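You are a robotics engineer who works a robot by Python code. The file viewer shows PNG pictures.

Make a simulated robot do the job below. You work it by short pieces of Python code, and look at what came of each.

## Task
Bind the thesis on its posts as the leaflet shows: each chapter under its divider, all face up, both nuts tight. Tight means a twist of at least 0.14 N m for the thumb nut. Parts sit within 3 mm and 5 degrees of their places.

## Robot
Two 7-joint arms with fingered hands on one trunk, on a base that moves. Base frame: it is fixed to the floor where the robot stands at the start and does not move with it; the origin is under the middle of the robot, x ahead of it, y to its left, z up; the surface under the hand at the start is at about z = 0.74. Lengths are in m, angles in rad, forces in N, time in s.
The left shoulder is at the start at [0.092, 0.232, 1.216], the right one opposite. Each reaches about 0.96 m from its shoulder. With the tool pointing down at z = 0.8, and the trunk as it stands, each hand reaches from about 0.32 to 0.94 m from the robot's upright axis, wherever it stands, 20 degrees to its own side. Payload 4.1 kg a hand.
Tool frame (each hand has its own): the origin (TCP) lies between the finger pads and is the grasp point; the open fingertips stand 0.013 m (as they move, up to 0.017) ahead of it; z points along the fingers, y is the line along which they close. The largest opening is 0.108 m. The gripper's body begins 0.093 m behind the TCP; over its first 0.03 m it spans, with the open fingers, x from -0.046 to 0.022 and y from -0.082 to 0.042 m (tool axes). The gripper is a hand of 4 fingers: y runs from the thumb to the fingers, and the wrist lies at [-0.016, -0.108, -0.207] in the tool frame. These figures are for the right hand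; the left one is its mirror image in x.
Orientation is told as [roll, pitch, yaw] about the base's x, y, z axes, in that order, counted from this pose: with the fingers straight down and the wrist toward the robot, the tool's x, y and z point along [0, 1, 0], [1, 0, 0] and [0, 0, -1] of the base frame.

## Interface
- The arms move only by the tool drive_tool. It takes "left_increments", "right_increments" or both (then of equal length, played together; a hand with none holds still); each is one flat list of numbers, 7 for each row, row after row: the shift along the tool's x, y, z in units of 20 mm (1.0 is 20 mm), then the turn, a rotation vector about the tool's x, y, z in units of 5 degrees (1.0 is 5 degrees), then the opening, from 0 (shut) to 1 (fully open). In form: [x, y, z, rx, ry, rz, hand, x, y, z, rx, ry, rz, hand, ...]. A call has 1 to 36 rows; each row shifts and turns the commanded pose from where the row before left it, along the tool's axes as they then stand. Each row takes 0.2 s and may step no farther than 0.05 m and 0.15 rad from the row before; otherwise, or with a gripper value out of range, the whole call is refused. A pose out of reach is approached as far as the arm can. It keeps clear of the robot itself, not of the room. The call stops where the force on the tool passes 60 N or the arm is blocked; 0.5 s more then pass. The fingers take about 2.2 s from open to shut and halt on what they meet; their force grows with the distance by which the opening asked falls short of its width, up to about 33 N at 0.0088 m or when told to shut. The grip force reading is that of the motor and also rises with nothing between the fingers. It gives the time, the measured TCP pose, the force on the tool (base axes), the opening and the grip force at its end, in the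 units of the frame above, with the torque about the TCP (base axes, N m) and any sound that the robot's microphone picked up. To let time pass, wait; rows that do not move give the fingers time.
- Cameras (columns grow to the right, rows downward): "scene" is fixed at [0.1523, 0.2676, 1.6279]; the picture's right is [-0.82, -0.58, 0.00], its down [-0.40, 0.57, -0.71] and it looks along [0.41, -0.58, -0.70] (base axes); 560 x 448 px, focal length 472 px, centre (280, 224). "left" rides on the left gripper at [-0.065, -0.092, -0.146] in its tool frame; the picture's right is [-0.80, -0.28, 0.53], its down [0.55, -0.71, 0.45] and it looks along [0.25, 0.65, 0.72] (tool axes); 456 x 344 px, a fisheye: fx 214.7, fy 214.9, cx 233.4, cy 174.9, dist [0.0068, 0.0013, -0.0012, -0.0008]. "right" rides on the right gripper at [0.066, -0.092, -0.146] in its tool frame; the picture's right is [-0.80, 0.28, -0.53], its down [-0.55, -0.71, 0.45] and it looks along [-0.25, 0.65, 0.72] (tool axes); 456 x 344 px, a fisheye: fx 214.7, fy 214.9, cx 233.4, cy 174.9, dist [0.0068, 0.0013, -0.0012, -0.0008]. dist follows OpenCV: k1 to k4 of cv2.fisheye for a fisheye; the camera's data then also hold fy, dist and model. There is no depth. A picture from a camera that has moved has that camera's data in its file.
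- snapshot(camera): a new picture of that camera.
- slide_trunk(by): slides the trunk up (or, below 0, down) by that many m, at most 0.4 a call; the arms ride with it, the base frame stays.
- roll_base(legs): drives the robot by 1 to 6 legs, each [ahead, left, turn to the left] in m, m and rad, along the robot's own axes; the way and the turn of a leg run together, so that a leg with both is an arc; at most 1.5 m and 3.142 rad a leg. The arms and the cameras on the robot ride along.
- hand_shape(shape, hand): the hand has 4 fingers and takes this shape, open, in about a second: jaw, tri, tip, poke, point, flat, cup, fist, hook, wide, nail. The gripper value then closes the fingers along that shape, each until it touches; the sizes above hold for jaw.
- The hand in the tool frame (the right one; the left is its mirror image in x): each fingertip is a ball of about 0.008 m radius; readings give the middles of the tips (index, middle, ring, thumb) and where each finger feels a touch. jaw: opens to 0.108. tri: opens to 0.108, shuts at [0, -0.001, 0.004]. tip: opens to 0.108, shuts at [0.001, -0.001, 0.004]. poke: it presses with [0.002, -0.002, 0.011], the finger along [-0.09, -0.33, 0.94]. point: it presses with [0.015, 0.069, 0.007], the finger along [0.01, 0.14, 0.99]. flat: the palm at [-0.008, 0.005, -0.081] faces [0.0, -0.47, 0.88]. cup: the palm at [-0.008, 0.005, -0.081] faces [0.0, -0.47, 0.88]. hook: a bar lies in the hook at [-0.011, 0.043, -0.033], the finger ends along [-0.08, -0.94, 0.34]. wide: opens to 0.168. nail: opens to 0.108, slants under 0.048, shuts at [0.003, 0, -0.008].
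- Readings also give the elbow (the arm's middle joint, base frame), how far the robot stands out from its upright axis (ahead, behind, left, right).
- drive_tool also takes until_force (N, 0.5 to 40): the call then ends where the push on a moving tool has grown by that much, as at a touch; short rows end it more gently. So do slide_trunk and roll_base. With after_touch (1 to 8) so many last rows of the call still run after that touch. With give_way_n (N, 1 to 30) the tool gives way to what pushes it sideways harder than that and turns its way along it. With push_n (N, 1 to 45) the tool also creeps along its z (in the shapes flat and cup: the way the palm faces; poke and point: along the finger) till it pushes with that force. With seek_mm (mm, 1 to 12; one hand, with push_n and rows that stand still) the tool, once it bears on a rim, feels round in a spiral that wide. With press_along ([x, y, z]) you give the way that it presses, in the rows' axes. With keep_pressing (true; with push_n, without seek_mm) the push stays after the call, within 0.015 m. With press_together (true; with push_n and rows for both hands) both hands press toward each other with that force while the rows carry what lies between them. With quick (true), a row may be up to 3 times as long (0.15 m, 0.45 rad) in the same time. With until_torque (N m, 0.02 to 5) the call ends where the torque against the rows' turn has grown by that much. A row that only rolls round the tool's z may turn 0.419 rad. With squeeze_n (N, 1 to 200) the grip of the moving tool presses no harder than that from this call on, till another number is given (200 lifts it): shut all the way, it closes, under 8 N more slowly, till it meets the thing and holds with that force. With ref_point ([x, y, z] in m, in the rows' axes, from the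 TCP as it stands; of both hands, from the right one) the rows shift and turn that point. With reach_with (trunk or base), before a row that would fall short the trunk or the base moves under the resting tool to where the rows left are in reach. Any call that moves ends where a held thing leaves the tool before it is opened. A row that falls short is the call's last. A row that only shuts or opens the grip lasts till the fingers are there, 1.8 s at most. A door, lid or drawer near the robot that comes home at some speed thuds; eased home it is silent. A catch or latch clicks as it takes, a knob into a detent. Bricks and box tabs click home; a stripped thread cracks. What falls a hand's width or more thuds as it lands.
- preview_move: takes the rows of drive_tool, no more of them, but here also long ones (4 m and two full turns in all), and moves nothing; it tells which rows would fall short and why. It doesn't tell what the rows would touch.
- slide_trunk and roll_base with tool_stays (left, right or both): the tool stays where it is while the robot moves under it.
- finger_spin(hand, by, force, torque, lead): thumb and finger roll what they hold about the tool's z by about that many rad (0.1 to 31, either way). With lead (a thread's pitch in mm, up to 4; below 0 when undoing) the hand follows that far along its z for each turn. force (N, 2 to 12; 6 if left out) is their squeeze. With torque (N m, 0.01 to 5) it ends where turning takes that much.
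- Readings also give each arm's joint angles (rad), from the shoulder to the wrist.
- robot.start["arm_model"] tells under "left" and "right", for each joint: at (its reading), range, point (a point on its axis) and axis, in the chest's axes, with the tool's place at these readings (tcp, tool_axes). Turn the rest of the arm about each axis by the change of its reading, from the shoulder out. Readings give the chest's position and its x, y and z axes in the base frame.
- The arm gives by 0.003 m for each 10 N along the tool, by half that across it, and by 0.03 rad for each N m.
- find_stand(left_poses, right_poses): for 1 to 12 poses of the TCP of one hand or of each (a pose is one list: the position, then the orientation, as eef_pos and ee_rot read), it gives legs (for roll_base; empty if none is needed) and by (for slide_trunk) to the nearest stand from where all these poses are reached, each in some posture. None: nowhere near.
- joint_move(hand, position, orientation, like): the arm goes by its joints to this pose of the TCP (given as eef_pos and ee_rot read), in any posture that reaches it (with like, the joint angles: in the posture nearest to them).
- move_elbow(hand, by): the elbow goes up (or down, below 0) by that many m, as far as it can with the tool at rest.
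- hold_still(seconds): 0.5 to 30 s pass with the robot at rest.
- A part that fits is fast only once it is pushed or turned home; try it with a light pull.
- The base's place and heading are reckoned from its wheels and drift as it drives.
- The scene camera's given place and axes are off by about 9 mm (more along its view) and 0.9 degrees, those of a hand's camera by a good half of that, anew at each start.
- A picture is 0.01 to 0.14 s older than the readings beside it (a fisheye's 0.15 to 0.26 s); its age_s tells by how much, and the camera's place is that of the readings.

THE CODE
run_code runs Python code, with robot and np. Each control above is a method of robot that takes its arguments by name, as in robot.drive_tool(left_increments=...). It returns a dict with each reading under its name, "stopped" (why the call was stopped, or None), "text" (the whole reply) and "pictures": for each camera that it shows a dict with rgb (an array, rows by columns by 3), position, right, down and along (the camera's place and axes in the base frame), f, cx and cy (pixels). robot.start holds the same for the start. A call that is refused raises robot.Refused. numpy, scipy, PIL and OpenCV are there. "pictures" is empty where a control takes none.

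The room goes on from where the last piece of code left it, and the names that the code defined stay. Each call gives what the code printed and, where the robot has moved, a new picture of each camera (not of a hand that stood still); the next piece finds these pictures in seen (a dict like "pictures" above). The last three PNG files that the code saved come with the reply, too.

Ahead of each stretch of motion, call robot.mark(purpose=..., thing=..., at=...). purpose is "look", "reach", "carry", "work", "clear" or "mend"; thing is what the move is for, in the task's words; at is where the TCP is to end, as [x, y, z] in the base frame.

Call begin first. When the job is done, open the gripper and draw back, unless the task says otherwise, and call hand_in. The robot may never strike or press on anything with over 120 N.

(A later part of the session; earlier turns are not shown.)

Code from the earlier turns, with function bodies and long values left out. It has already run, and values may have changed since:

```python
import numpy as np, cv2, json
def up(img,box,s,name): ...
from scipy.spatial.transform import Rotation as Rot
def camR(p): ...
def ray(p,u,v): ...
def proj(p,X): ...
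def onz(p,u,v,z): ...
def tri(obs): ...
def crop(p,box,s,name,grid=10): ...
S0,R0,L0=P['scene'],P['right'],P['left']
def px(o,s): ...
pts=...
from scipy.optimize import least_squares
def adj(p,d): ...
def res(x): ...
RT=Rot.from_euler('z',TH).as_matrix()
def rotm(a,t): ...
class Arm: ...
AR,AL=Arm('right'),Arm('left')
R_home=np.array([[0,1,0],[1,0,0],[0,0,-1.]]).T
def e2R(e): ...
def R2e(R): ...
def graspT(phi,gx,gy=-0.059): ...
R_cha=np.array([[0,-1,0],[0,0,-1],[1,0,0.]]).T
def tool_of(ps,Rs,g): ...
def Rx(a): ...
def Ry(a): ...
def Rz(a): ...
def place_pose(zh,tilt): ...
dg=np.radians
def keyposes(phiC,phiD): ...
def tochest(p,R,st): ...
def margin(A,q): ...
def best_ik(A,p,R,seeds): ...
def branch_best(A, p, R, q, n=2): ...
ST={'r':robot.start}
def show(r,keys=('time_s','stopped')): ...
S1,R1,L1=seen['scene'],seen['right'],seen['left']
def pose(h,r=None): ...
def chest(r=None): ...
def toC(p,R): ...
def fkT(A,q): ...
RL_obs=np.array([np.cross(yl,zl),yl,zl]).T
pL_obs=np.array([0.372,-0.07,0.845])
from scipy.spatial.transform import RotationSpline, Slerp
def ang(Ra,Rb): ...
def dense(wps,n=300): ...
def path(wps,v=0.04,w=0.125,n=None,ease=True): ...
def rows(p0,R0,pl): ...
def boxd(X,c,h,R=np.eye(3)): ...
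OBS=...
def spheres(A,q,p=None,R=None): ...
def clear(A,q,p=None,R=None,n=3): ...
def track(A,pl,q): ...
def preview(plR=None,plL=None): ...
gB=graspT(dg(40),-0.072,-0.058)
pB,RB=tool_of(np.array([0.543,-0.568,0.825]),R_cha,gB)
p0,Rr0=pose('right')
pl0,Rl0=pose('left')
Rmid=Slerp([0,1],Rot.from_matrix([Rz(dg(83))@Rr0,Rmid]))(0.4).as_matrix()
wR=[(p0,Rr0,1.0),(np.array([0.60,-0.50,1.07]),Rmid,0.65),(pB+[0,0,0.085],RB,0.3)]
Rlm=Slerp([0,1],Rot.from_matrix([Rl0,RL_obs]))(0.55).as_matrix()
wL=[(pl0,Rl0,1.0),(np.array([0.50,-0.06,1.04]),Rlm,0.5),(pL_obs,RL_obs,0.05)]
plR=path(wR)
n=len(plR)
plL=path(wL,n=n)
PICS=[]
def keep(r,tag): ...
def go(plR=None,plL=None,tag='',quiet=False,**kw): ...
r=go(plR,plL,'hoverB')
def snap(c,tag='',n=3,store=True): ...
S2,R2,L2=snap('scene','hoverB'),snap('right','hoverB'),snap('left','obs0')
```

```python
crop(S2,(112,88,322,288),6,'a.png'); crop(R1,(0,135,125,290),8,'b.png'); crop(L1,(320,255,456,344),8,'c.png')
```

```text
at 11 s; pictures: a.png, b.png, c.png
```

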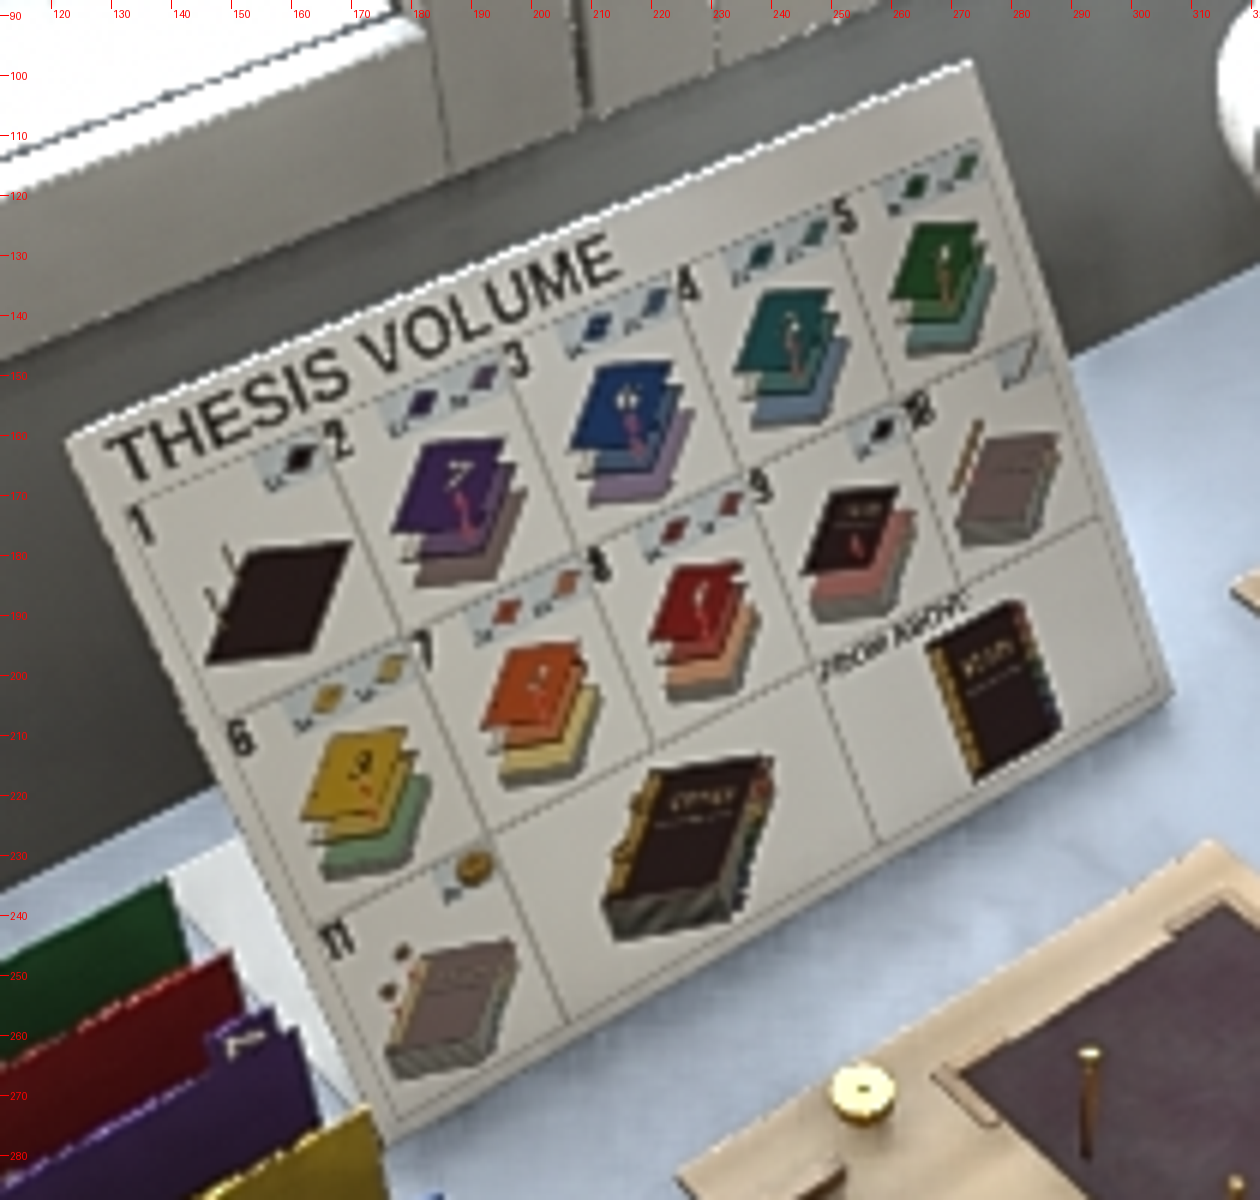

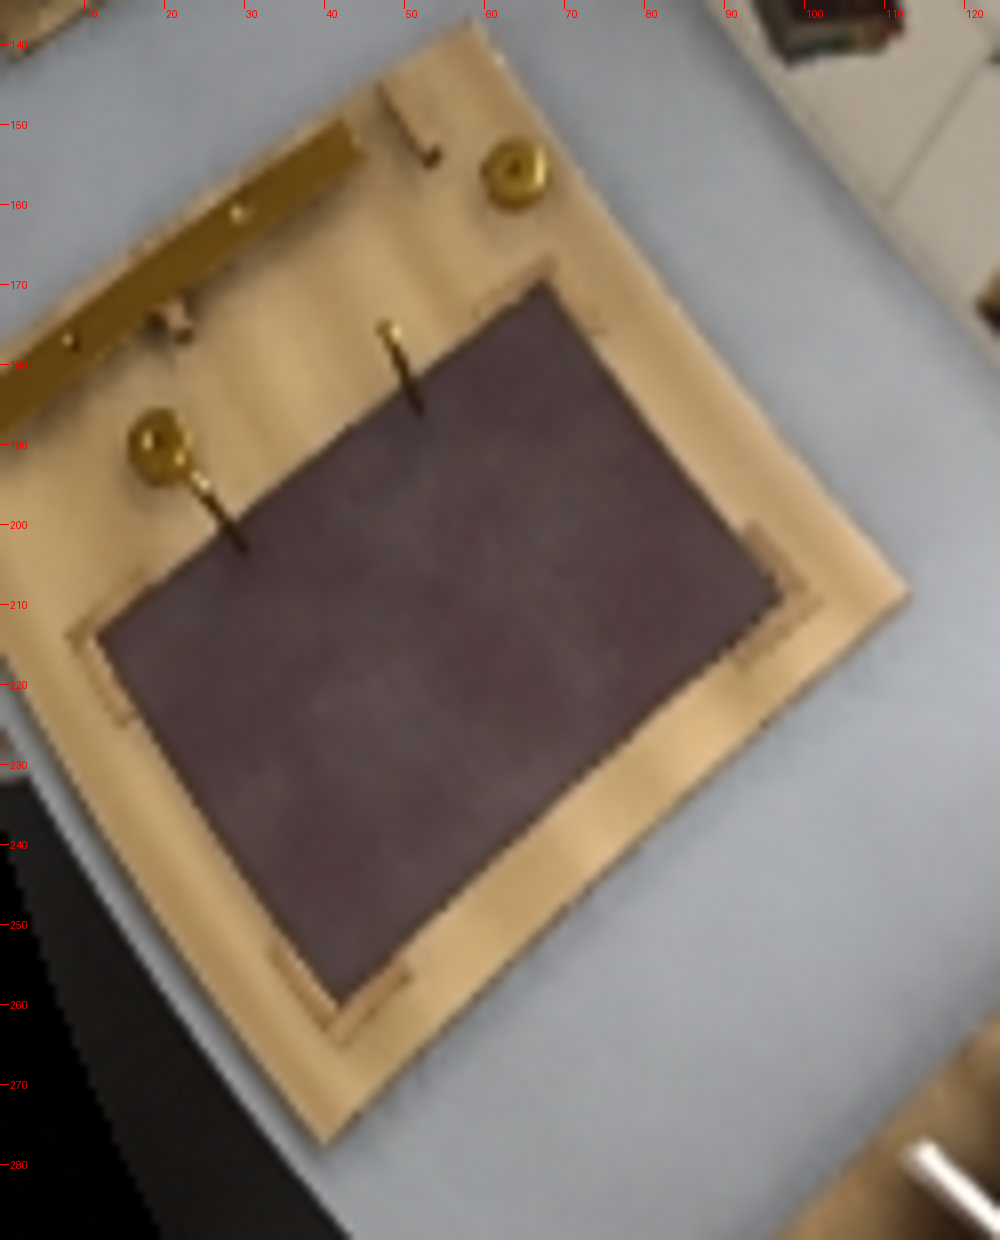

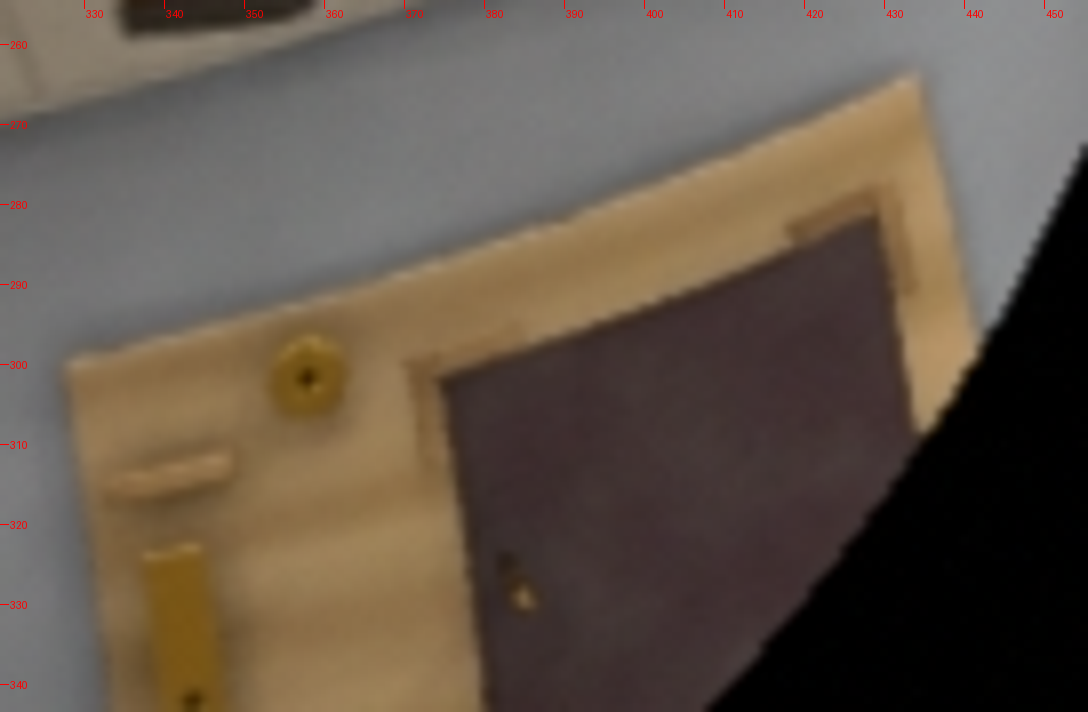

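```python
def toT(p):
    q=dict(p)
    for k in('position','right','down','along'): q[k]=RT.T@np.array(p[k],float)
    U,_,V=np.linalg.svd(camR(q)); q['right'],q['down'],q['along']=U@V
    return q
VIEW={}
def addview(n,p,cam,grp=1): q=toT(p); q['cam']=cam; q['grp']=grp; VIEW[n]=q
addview('S',S0,'scene');addview('R0',R0,'right',0);addview('L0',L0,'left',0);addview('R1',R1,'right');addview('L1',L1,'left');addview('R2',R2,'right');addview('L2',L2,'left')
OB=[]
nm={id(S0):'S',id(R0):'R0',id(L0):'L0'}
ren={'covL':'covL','AL':'AL'}
for k,o in pts.items():
    for p,u,v in o:
        if k.startswith('lf') and nm[id(p)]=='S': continue
        OB.append((nm[id(p)],k,u,v))
def addobs(vn,o,s,d):
    f=px(o,s)
    for k,xy in d.items(): OB.append((vn,k,*f(*xy)))
addobs('R1',(60,190),5,dict(GL=(640,77),FL=(577,141),EL=(505,207),DL=(431,282),CL=(356,361),BL=(274,443),AL=(197,524),ER=(855,524),DR=(801,603),CR=(747,687),crFL=(563,122),crNL=(106,590)))
addobs('R1',(55,25),7,dict(lfTL=(451,46),lfTR=(1134,716),lfBR=(640,1258),lfBL=(108,597)))
addobs('R1',(0,135),8,dict(bFL=(470,20),bFR=(912,592),bNR=(325,1147),cFL=(544,280),cFR=(784,595),cNR=(340,1005),cNL=(96,637),p1t=(385,327),p1b=(420,410),p2t=(196,476),p2b=(244,549),n1=(514,168),n2=(157,441),h1=(240,212),h2=(72,341)))
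addobs('L1',(235,105),6,dict(lfTL=(38,525),lfTR=(1240,48),lfBR=(1236,735),lfBL=(358,1022)))
addobs('L1',(320,255),8,dict(bFL=(65,365),bFR=(917,72),cFL=(440,380),cFR=(877,212),p1b=(506,560),p1t=(525,602),n1=(308,377),h1=(193,699),barFL=(142,555),barFR=(202,544)))
addobs('R2',(45,165),6,dict(covR=(583,46),AR=(496,171),BR=(402,304),CR=(303,453),DR=(207,611),ER=(121,776),FR=(41,933),CL=(1150,797),DL=(1064,1049)))
addobs('L2',(225,45),5,dict(bNL=(49,388),bFL=(906,60),bNR=(262,896),cNL=(283,636),cFL=(803,385),cNR=(328,842),p2b=(470,572),p2t=(580,727),p1b=(667,477),p1t=(786,608),n2=(462,500),n1=(866,300),h2=(420,380),h1=(676,266),barNL=(225,430),barNR=(243,492),barFL=(803,183),crNL=(340,950),crFL=(862,664),lfBR=(858,622),GL=(978,885)))
addobs('S',(300,20),5,dict(GR=(415,494),FR=(473,531),ER=(538,568),GL=(146,630),FL=(206,667),EL=(270,712),DL=(334,754),CL=(406,802),crFL=(85,832)))
addobs('S',(310,110),7,dict(AR=(1083,388),covR=(1194,451)))
addobs('S',(112,88),6,dict(lfTL=(66,438),lfTR=(972,62),lfBR=(1174,692),lfBL=(385,1146)))
CAL={'scene':np.zeros(6),'right':np.zeros(6),'left':np.zeros(6),'drift':np.zeros(3)}
def cal(v,C=None):
    C=C or CAL; q=adj(v,C[v['cam']])
    if v.get('grp',1)==0:
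        d=C['drift']; Rd=Rz(d[2]); q['position']=Rd@q['position']+[d[0],d[1],0]
        for k in('right','down','along'): q[k]=Rd@q[k]
    return q
def unpack(x): return {'scene':x[:6],'right':x[6:12],'left':x[12:18],'drift':x[18:21]}
def BA():
    global CAL,WP
    ks=sorted({o[1] for o in OB}); cnt={k:sum(o[1]==k for o in OB) for k in ks}; ks=[k for k in ks if cnt[k]>1]
    ki={k:i for i,k in enumerate(ks)}
    X0=np.array([tri([(cal(VIEW[o[0]]),o[2],o[3]) for o in OB if o[1]==k])[0] for k in ks])
    byv={v:[o for o in OB if o[0]==v and o[1] in ki] for v in VIEW}; byv={v:o for v,o in byv.items() if o}
    ind={v:np.array([ki[o[1]] for o in os]) for v,os in byv.items()}; uv={v:np.array([o[2:] for o in os]) for v,os in byv.items()}
    sg=np.array([.007,.007,.009,.011,.011,.011]+[.003,.003,.004,.005,.005,.005]*2+[.005,.005,.01])
    def f(x):
        C=unpack(x); X=x[21:].reshape(-1,3); r=[((proj(cal(VIEW[v],C),X[ind[v]])-uv[v])/0.4).ravel() for v in byv]+[x[:21]/sg]
        for grp in (['bFR','bFL','bNL','bNR'],['cFR','cFL','cNL','cNR','p1b','p2b'],['d5R','d2R','d2L','d6R','d6L','d3R','d3L','d7R','d7L','d1R','d4R','d4L'],[a+b for a in 'ABCDEFG' for b in 'LR'],['p1t','p2t']):
            z=X[[ki[g] for g in grp if g in ki],2]; r.append((z-z.mean())/0.0005)
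        r.append((X[ki['p1t'],:2]-X[ki['p1b'],:2])/0.0003); r.append((X[ki['p2t'],:2]-X[ki['p2b'],:2])/0.0003)
        return np.concatenate(r)
    s=least_squares(f,np.r_[CAL['scene'],CAL['right'],CAL['left'],CAL['drift'],X0.ravel()],loss='soft_l1',x_scale=0.003)
    CAL=unpack(s.x.copy()); X=s.x[21:].reshape(-1,3); WP=dict(zip(ks,X))
    print(CAL)
    for v in byv:
        e=proj(cal(VIEW[v]),X[ind[v]])-uv[v]; print(v,'rms',np.sqrt((e**2).mean()).round(2),[(o[1],ee.round(1).tolist()) for o,ee in zip(byv[v],e) if np.abs(ee).max()>1.2])
BA()
for k,X in WP.items(): print(k,X)
```

```text
{'scene': array([ 0.0103, -0.0055,  0.0033,  0.0073, -0.0036,  0.0018]), 'right': array([ 0.0059,  0.0034,  0.0001, -0.0042, -0.0056,  0.0051]), 'left': array([-0.0011,  0.0045,  0.0049,  0.0039,  0.0004,  0.0014]), 'drift': array([ 0.0018, -0.0015, -0.0038])}
S rms 0.23 []
R0 rms 0.84 [('d5L', [-3.2, -6.9]), ('d7R', [0.1, 1.2]), ('d1R', [0.3, 1.2])]
L0 rms 0.32 []
R1 rms 0.28 []
L1 rms 0.26 []
R2 rms 0.13 []
L2 rms 0.22 []
AL [ 0.502  -0.4745  0.8966]
AR [ 0.4989 -0.6833  0.8963]
BL [ 0.5476 -0.4749  0.8966]
BR [ 0.5443 -0.6844  0.8965]
CL [ 0.5939 -0.4764  0.8965]
CR [ 0.5903 -0.6854  0.8964]
DL [ 0.6402 -0.477   0.8965]
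DR [ 0.6357 -0.6863  0.8964]
EL [ 0.6857 -0.4773  0.8965]
ER [ 0.6817 -0.686   0.8962]
FL [ 0.7324 -0.4798  0.8965]
FR [ 0.7271 -0.6864  0.8965]
GL [ 0.7779 -0.4802  0.8963]
bFL [ 0.6819 -0.0599  0.749 ]
bFR [ 0.683  -0.3468  0.7488]
bNL [ 0.4055 -0.0605  0.7484]
bNR [ 0.4054 -0.3466  0.7488]
barFL [ 0.6157 -0.0774  0.7646]
barFR [ 0.6155 -0.0958  0.7667]
barNL [ 0.437  -0.0803  0.7627]
barNR [ 0.437  -0.0987  0.7645]
cFL [ 0.6472 -0.1746  0.7538]
cFR [ 0.6479 -0.3204  0.7536]
cNL [ 0.4402 -0.1741  0.7532]
cNR [ 0.4395 -0.3203  0.7532]
covL [ 0.4561 -0.4722  0.8973]
covLb [ 0.4564 -0.4734  0.7515]
covR [ 0.4524 -0.6839  0.8959]
crFL [ 0.8022 -0.4711  0.746 ]
crNL [ 0.4336 -0.4649  0.7456]
d1R [0.7613 0.0602 0.8977]
d2L [0.5796 0.2692 0.8975]
d2R [0.5778 0.0606 0.8977]
d3L [0.6719 0.2688 0.8976]
d3R [0.6704 0.0598 0.8975]
d4L [0.8094 0.2677 0.8975]
d4R [0.8067 0.0604 0.8975]
d4Rb [0.8065 0.0616 0.7521]
d5L [0.5344 0.269  0.8963]
d5R [0.532  0.0599 0.8976]
d5Rb [0.5325 0.0617 0.7522]
d6L [0.6251 0.2679 0.8976]
d6R [0.6243 0.0608 0.8976]
d7L [0.7175 0.268  0.8976]
d7R [0.7158 0.06   0.8977]
h1 [ 0.5656 -0.087   0.7657]
h2 [ 0.4858 -0.088   0.7656]
lfBL [0.7689 0.0181 0.7476]
lfBR [ 0.7622 -0.3968  0.7502]
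lfTL [0.9142 0.0163 1.0102]
lfTR [ 0.9098 -0.3993  1.0099]
n1 [ 0.6598 -0.1351  0.7637]
n2 [ 0.4964 -0.1387  0.7633]
p1b [ 0.5834 -0.186   0.7537]
p1t [ 0.5834 -0.1859  0.8162]
p2b [ 0.5039 -0.186   0.7534]
p2t [ 0.5039 -0.1861  0.8165]
rackNL [0.5113 0.2786 0.7463]
rackNR [0.5095 0.0513 0.7483]
at 11 s; pictures: none, as the robot has not moved
```

```python
OB=[o for o in OB if not(o[0]=='R0' and o[1]=='d5L')]
OBS['crack']=(np.array([0.616,-0.579,0.823]),np.array([0.165,0.107,0.074]),np.eye(3))
OBS['leaf']=(np.array([0.839,-0.191,0.879]),np.array([0.004,0.209,0.151]),Ry(dg(29.5)))
OBS['drack']=(np.array([0.671,0.164,0.83]),np.array([0.14,0.105,0.081]),np.eye(3))
OBS['board']=(np.array([0.544,-0.203,0.745]),np.array([0.139,0.143,0.008]),np.eye(3))
from PIL import ImageDraw
def V(p): 
    q=toT(p); q.setdefault('grp',1); return cal(q)
def overlay(p,box,s,name,lines=(),dots=(),circs=()):
    im=crop(p,box,s,None); d=ImageDraw.Draw(im); c=V(p)
    f=lambda X:(proj(c,X)-box[:2]+.5)*s
    for a,b in lines:
        xy=f(np.linspace(a,b,12)); d.line([tuple(x) for x in xy],fill=(0,255,255),width=1)
    for X in dots:
        x,y=f(X); d.line([x-4,y,x+4,y],fill=(0,255,0)); d.line([x,y-4,x,y+4],fill=(0,255,0))
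    for X,r in circs:
        x,y=f(X); R=r/np.linalg.norm(X-c['position'])*c['f']*s; d.ellipse([x-R,y-R,x+R,y+R],outline=(255,0,255))
    if name: im.save(name)
    return im
p,R=pose('right'); q=ST['r']['right_joint angles']
tips=[p+R@np.array(t) for t in ST['r']['right_fingertips']]
overlay(S2,(300,20,520,250),5,'a.png',circs=list(spheres(AR,q,p,R).values())+[(t,0.008) for t in tips])
overlay(R2,(180,100,330,290),6,'b.png',circs=[(t,0.008) for t in tips])
overlay(L2,(330,260,456,344),8,'c.png',circs=list(spheres(AR,q,p,R).values())+[(t,0.008) for t in tips])
```

```text
at 11 s; pictures: a.png, b.png, c.png
```

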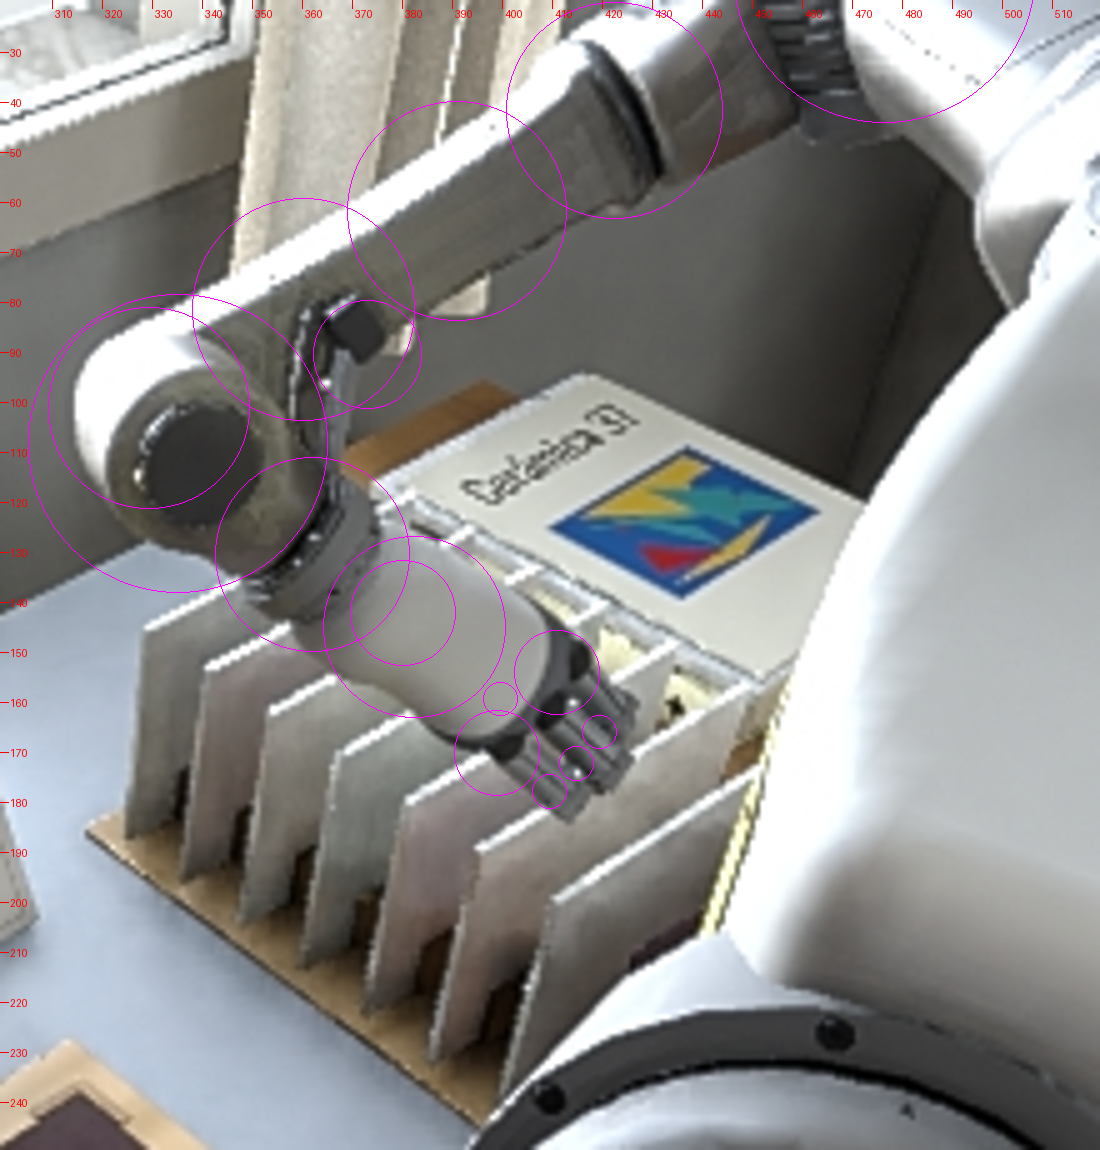

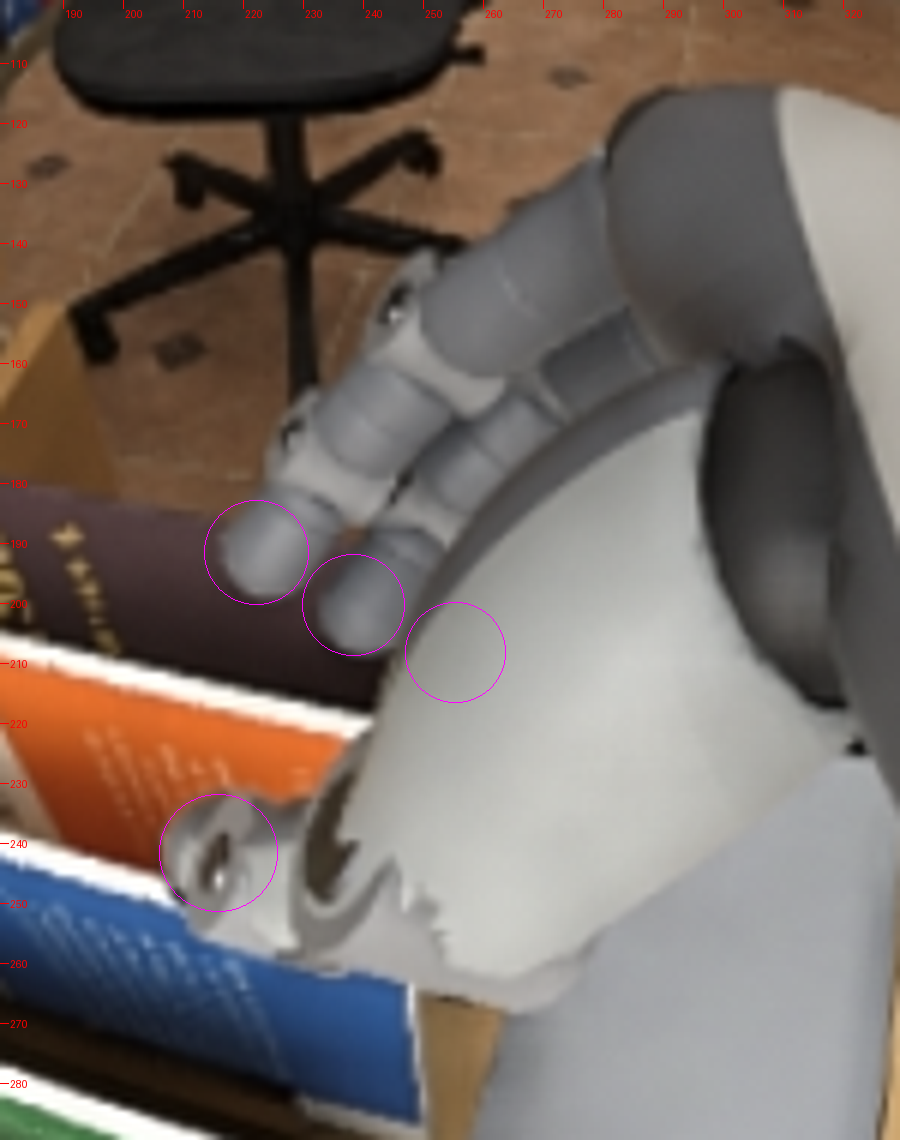

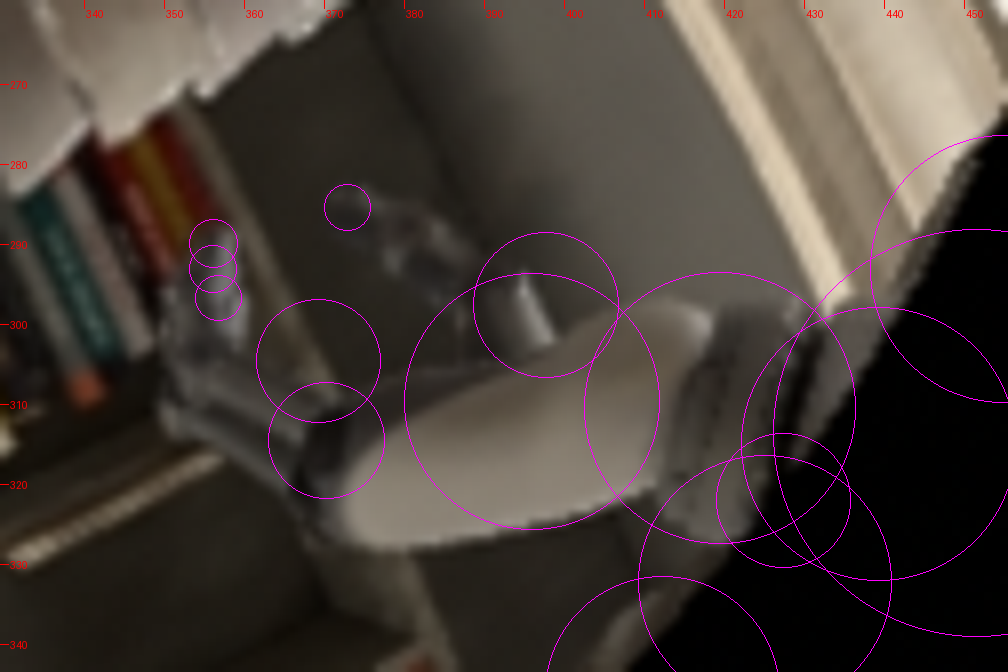

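```python
HS={'cam':([0.070,-0.099,-0.155],0.02),'ring':([-0.016,-0.062,-0.146],0.037),'palm':([-0.013,-0.02,-0.10],0.038),'knI':([0.010,0.022,-0.072],0.017),'knR':([-0.032,0.022,-0.072],0.017),
    'pipI':([0.009,0.038,-0.032],0.010),'pipM':([-0.010,0.038,-0.032],0.010),'pipR':([-0.030,0.038,-0.036],0.010),'thenar':([-0.005,-0.045,-0.065],0.024),'wrist':([-0.016,-0.108,-0.207],0.05)}
def spheres(A,q,p=None,R=None):
    t,Rr,Ps,As=fkT(A,q)
    if p is not None: Ps=Ps+(p-t); t=p; Rr=R
    m=np.array([1 if A.h=='right' else -1,1,1]); S={k:(t+Rr@(np.array(c)*m),r) for k,(c,r) in HS.items()}
    e=Ps[4]+As[4]*((Ps[5]-Ps[4])@As[4])
    for i,f in enumerate((0,0.33,0.66,1)): S['fore%d'%i]=(Ps[4]*(1-f)+e*f,0.042 if f<1 else 0.038)
    S['elbow']=(Ps[3],0.065); return S
def check(pl,h='right',step=3):
    A=AR if h=='right' else AL
    for i,((q,e),(p,R,o)) in enumerate(zip(track(A,pl,ST['r'][h+'_joint angles']),pl)):
        if i%step==0 or i==len(pl)-1: print(i,p,np.round(q,2),round(e,4),clear(A,q,p,R,2))
R_chaT=Rz(dg(-1.0))@R_cha
def chap_center(n): return (WP[n+'L']+WP[n+'R'])/2-[0,0,0.0735]
WP['GR']=WP['GL']+[-0.0045,-0.2085,0]
pE,RE=tool_of(chap_center('E'),R_chaT,gB)
pl=path([(*pose('right'),0.3),(pE+[0,0,0.07],RE,0.27)]); check(pl); preview(pl)
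robot.mark(purpose='reach',thing='chapter 7',at=list(RT@pE))
r=go(pl)
R3=snap('right','hoverE'); crop(R3,(45,130,295,344),5.5,'a.png')
```

```text
0 [ 0.5556 -0.4964  0.9674] [ 0.94  1.23 -1.46  1.8  -1.5   1.91  1.3 ] 0.0 [(0.072, 'pipR', 'crack'), (0.079, 'pipM', 'crack')]
3 [ 0.6461 -0.5057  0.9559] [ 1.05  1.14 -1.52  1.47 -1.52  1.93  1.06] 0.0 [(0.058, 'pipR', 'crack'), (0.067, 'pipM', 'crack')]
5 [ 0.685  -0.5097  0.9509] [ 1.09  1.08 -1.57  1.3  -1.53  1.93  0.94] 0.0 [(0.053, 'pipR', 'crack'), (0.062, 'pipM', 'crack')]
every row is in reach
right fingertips at the last pose, as now bent (base frame): [[0.508, -0.669, 0.953], [0.512, -0.654, 0.941], [0.516, -0.639, 0.933], [0.557, -0.673, 0.947]]
t 12.6 stopped None {}
right [ 0.6856 -0.5113  0.9494] err mm [ 0.7 -1.6 -1.5] deg [-0.16  0.   -0.21] F [0.0, 0.4, -0.5] T [0.0, 0.02, -0.03] open 0.0304 0.0 q [1.211, 1.093, -1.763, 1.328, -1.419, 1.841, 0.951]
at 13 s; pictures: scene, right, a.png
```

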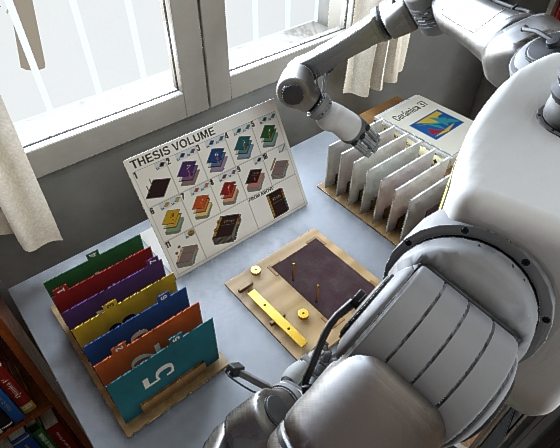

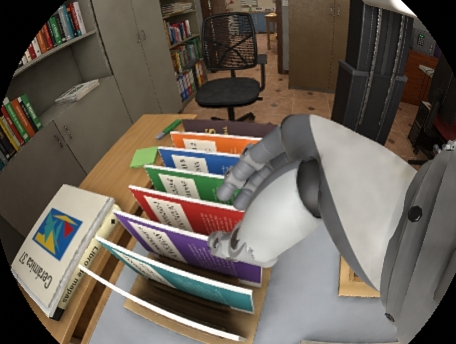

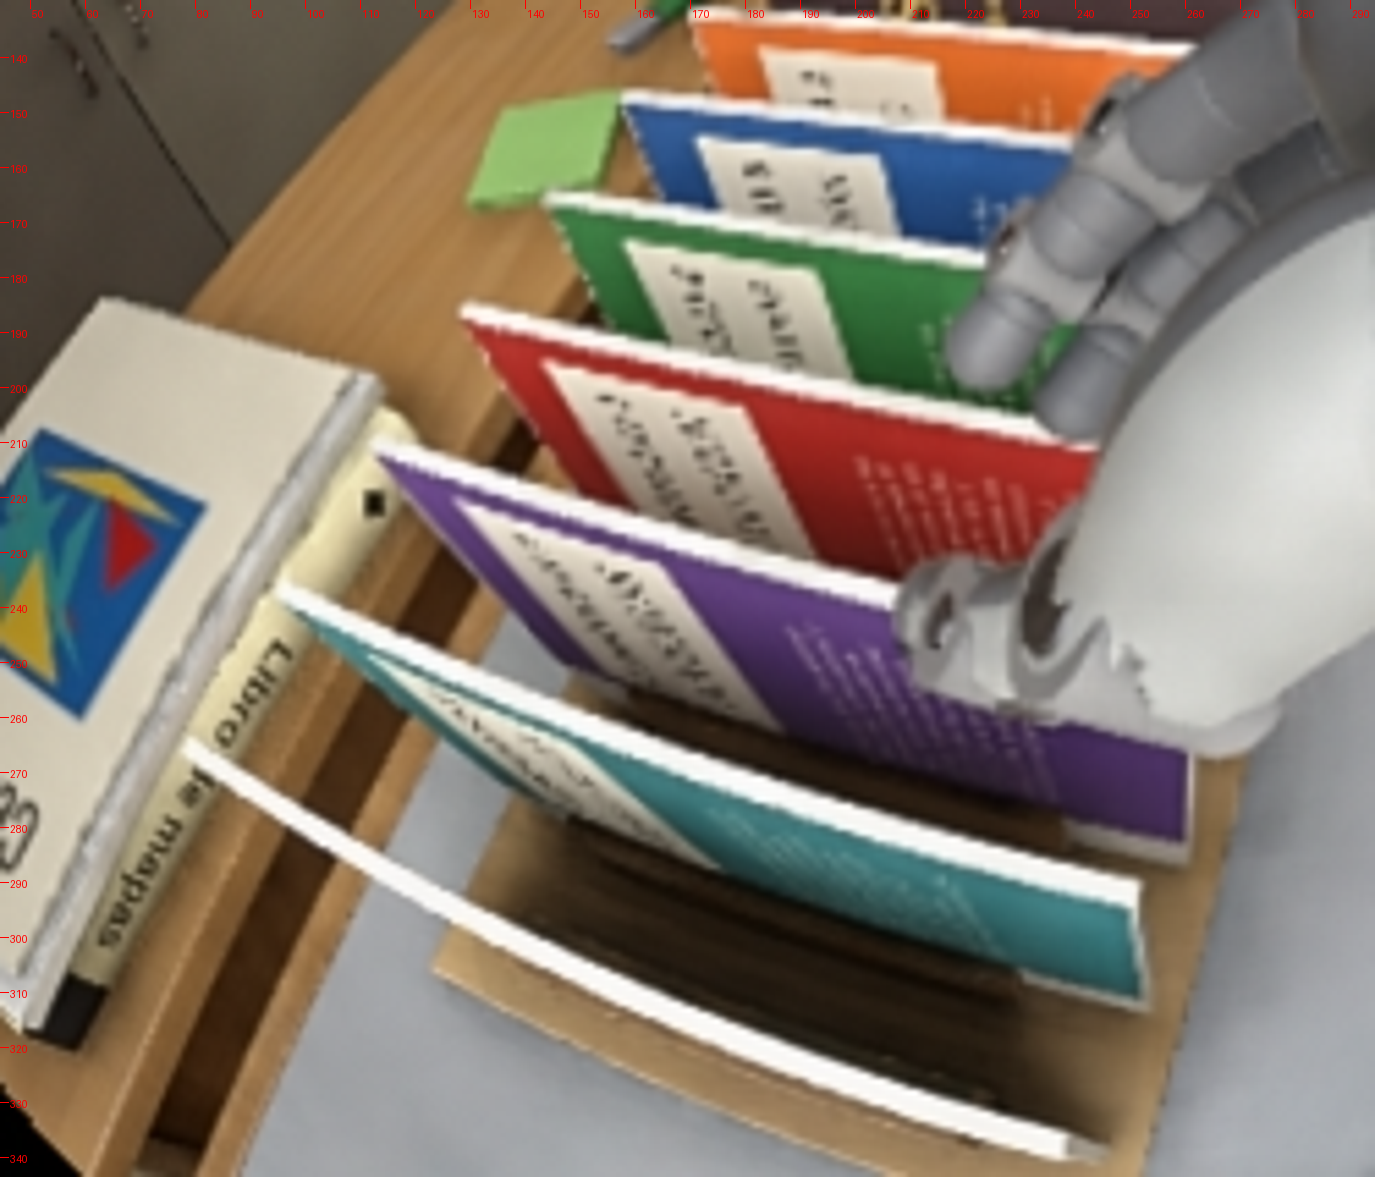

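```python
addview('R3',R3,'right')
addobs('R3',(45,130),5.5,dict(AR=(690,13),BR=(623,97),CR=(545,199),DR=(462,310),ER=(374,446),FR=(277,592),GR=(181,744),FL=(1140,893),GL=(1066,1146)))
BA()
for k in ['EL','ER','FL','FR','GL','GR','p1t','p2t']: print(k,WP[k])
pE,RE=tool_of(chap_center('E'),R_chaT,gB); print(pE)
pl=path([(*pose('right'),0.27),(pE,RE,0.22)],v=0.02); check(pl,step=2); preview(pl)
```

```text
{'scene': array([ 0.0092, -0.0052,  0.0004,  0.0074, -0.0039, -0.0001]), 'right': array([ 0.0062,  0.003 , -0.0006, -0.0025, -0.0065,  0.0039]), 'left': array([-0.0015,  0.0033,  0.0041,  0.0028,  0.0015, -0.0002]), 'drift': array([ 0.0015, -0.0004, -0.0039])}
S rms 0.26 []
R0 rms 0.33 []
L0 rms 0.31 []
R1 rms 0.27 []
L1 rms 0.29 []
R2 rms 0.23 []
L2 rms 0.24 []
R3 rms 0.24 []
EL [ 0.6863 -0.478   0.8947]
ER [ 0.6827 -0.6886  0.8941]
FL [ 0.733  -0.4802  0.8947]
FR [ 0.7291 -0.6897  0.8943]
GL [ 0.779  -0.4811  0.8946]
GR [ 0.7748 -0.6924  0.8945]
p1t [ 0.5837 -0.1852  0.8154]
p2t [ 0.504  -0.185   0.8156]
[ 0.6857 -0.5113  0.8789]
0 [ 0.6856 -0.5113  0.943 ] [ 1.2   1.07 -1.77  1.3  -1.42  1.83  0.94] 0.0 [(0.045, 'pipR', 'crack'), (0.054, 'pipM', 'crack')]
2 [ 0.6857 -0.5113  0.9141] [ 1.17  1.03 -1.79  1.24 -1.43  1.79  0.92] 0.0 [(0.016, 'pipR', 'crack'), (0.025, 'pipM', 'crack')]
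4 [ 0.6857 -0.5113  0.8853] [ 1.13  0.98 -1.8   1.18 -1.43  1.75  0.9 ] 0.0 [(-0.004, 'pipM', 'crack'), (-0.003, 'pipR', 'crack')]
5 [ 0.6857 -0.5113  0.8789] [ 1.12  0.97 -1.81  1.16 -1.43  1.74  0.89] 0.0 [(-0.01, 'pipM', 'crack'), (-0.003, 'pipR', 'crack')]
every row is in reach
right fingertips at the last pose, as now bent (base frame): [[0.51, -0.669, 0.882], [0.514, -0.655, 0.871], [0.517, -0.639, 0.863], [0.557, -0.673, 0.877]]
at 13 s; pictures: scene
```

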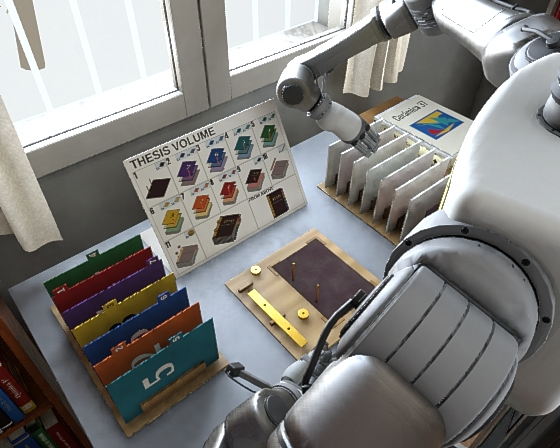

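```python
pl=path([(*pose('right'),0.27),(pE+[0.002,0,0.03],RE,0.2),(pE,RE,0.2)],v=0.02)
robot.mark(purpose='reach',thing='chapter 7',at=list(RT@pE))
r=go(pl,until_force=6)
if not r['stopped']:
    r=go([(pE,RE,0.0)]*2); print(r['text'])
```

```text
t 15.9 stopped stopped in row 6 (right hand): the force on the tool changed by as much as was asked; the commanded pose now lies on the row's line, as far along as the tool got {}
right [ 0.6874 -0.5113  0.8916] err mm [ 1.6 -0.  12.7] deg [ 0.07  0.23 -0.32] F [3.9, -1.0, 2.0] T [0.06, 0.09, -0.07] open 0.0228 0.0 q [1.127, 1.002, -1.77, 1.201, -1.447, 1.773, 0.913]
at 16 s; pictures: scene, right
```

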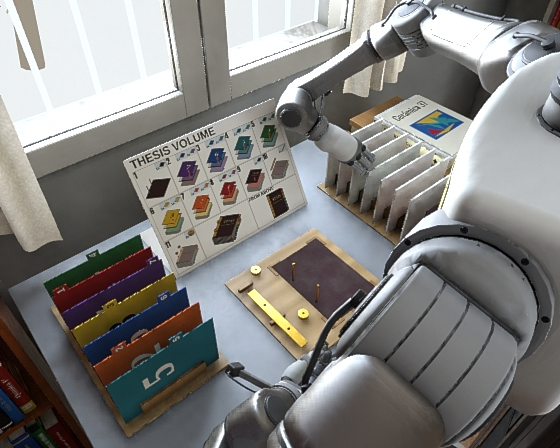

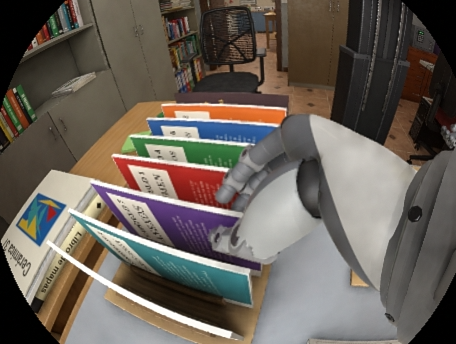

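```python
print(r['text'])
S4,R4,L4=snap('scene','touchE'),snap('right','touchE'),snap('left','touchE')
p,R=pose('right'); tips=[p+R@np.array(t) for t in ST['r']['right_fingertips']]
ed=[(WP[n+'L'],WP[n+'R']) for n in 'CDEF']
overlay(S4,(320,115,410,190),13,'a.png',lines=ed,circs=[(t,0.008) for t in tips])
overlay(R4,(90,110,310,310),6,'b.png',lines=ed,circs=[(t,0.008) for t in tips])
overlay(L4,(350,215,456,310),11,'c.png',lines=ed,circs=[(t,0.008) for t in tips])
```

```text
time_s: 15.9
left_eef_pos: [0.344, -0.1608, 0.8445]
left_ee_rot: [1.671, 1.568, -3.049]
left_wrist_force: [0.2, 0.0, 0.0]
left_torque: [0.02, 0.03, -0.02]
left_opening: 0.0063
left_grasp_force: 0.1
left_shape: jaw
left_fingertips: [[-0.0082, 0.0108, 0.0043], [0.0107, 0.0096, 0.0041], [0.0271, 0.011, -0.0008], [-0.0013, -0.0109, 0.003]]
left_joint angles: [0.281, 0.981, -1.353, 1.974, -1.693, 0.305, -1.105]
left_elbow: [0.2581, 0.3435, 1.0878]
right_eef_pos: [0.5365, -0.6679, 0.8916]
right_ee_rot: [0.697, -0.004, 2.864]
right_wrist_force: [3.9, -1.0, 2.0]
right_torque: [0.06, 0.09, -0.07]
right_opening: 0.0228
right_grasp_force: 0.0
right_shape: jaw
right_fingertips: [[0.0102, 0.0195, 0.0042], [-0.01, 0.0168, 0.0037], [-0.0273, 0.0193, 0.0003], [-0.0007, -0.0197, 0.0024]]
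right_touch: [-, [-0.0125, 0.0472, -0.0173], -, -]
right_joint angles: [1.127, 1.002, -1.77, 1.201, -1.447, 1.773, 0.913]
right_elbow: [0.4567, -0.6826, 1.255]
right joints allow a turn about the tool's z of: [1.92, -4.014]
trunk travel left (down, up): [-0.816, 0.124]
robot x, y, heading: [0.0873, -0.1897, -0.009]
stands out: [0.677, 0.289, 0.607, 0.571]
chest position: [0.0917, -0.1923, 1.3079]
chest axes: [[1.0, -0.0013, -0.0034], [0.0013, 1.0, 0.0004], [0.0034, -0.0004, 1.0]]
stopped in row 6 (right hand): the force on the tool changed by as much as was asked; the commanded pose now lies on the row's line, as far along as the tool got
at 16 s; pictures: a.png, b.png, c.png
```

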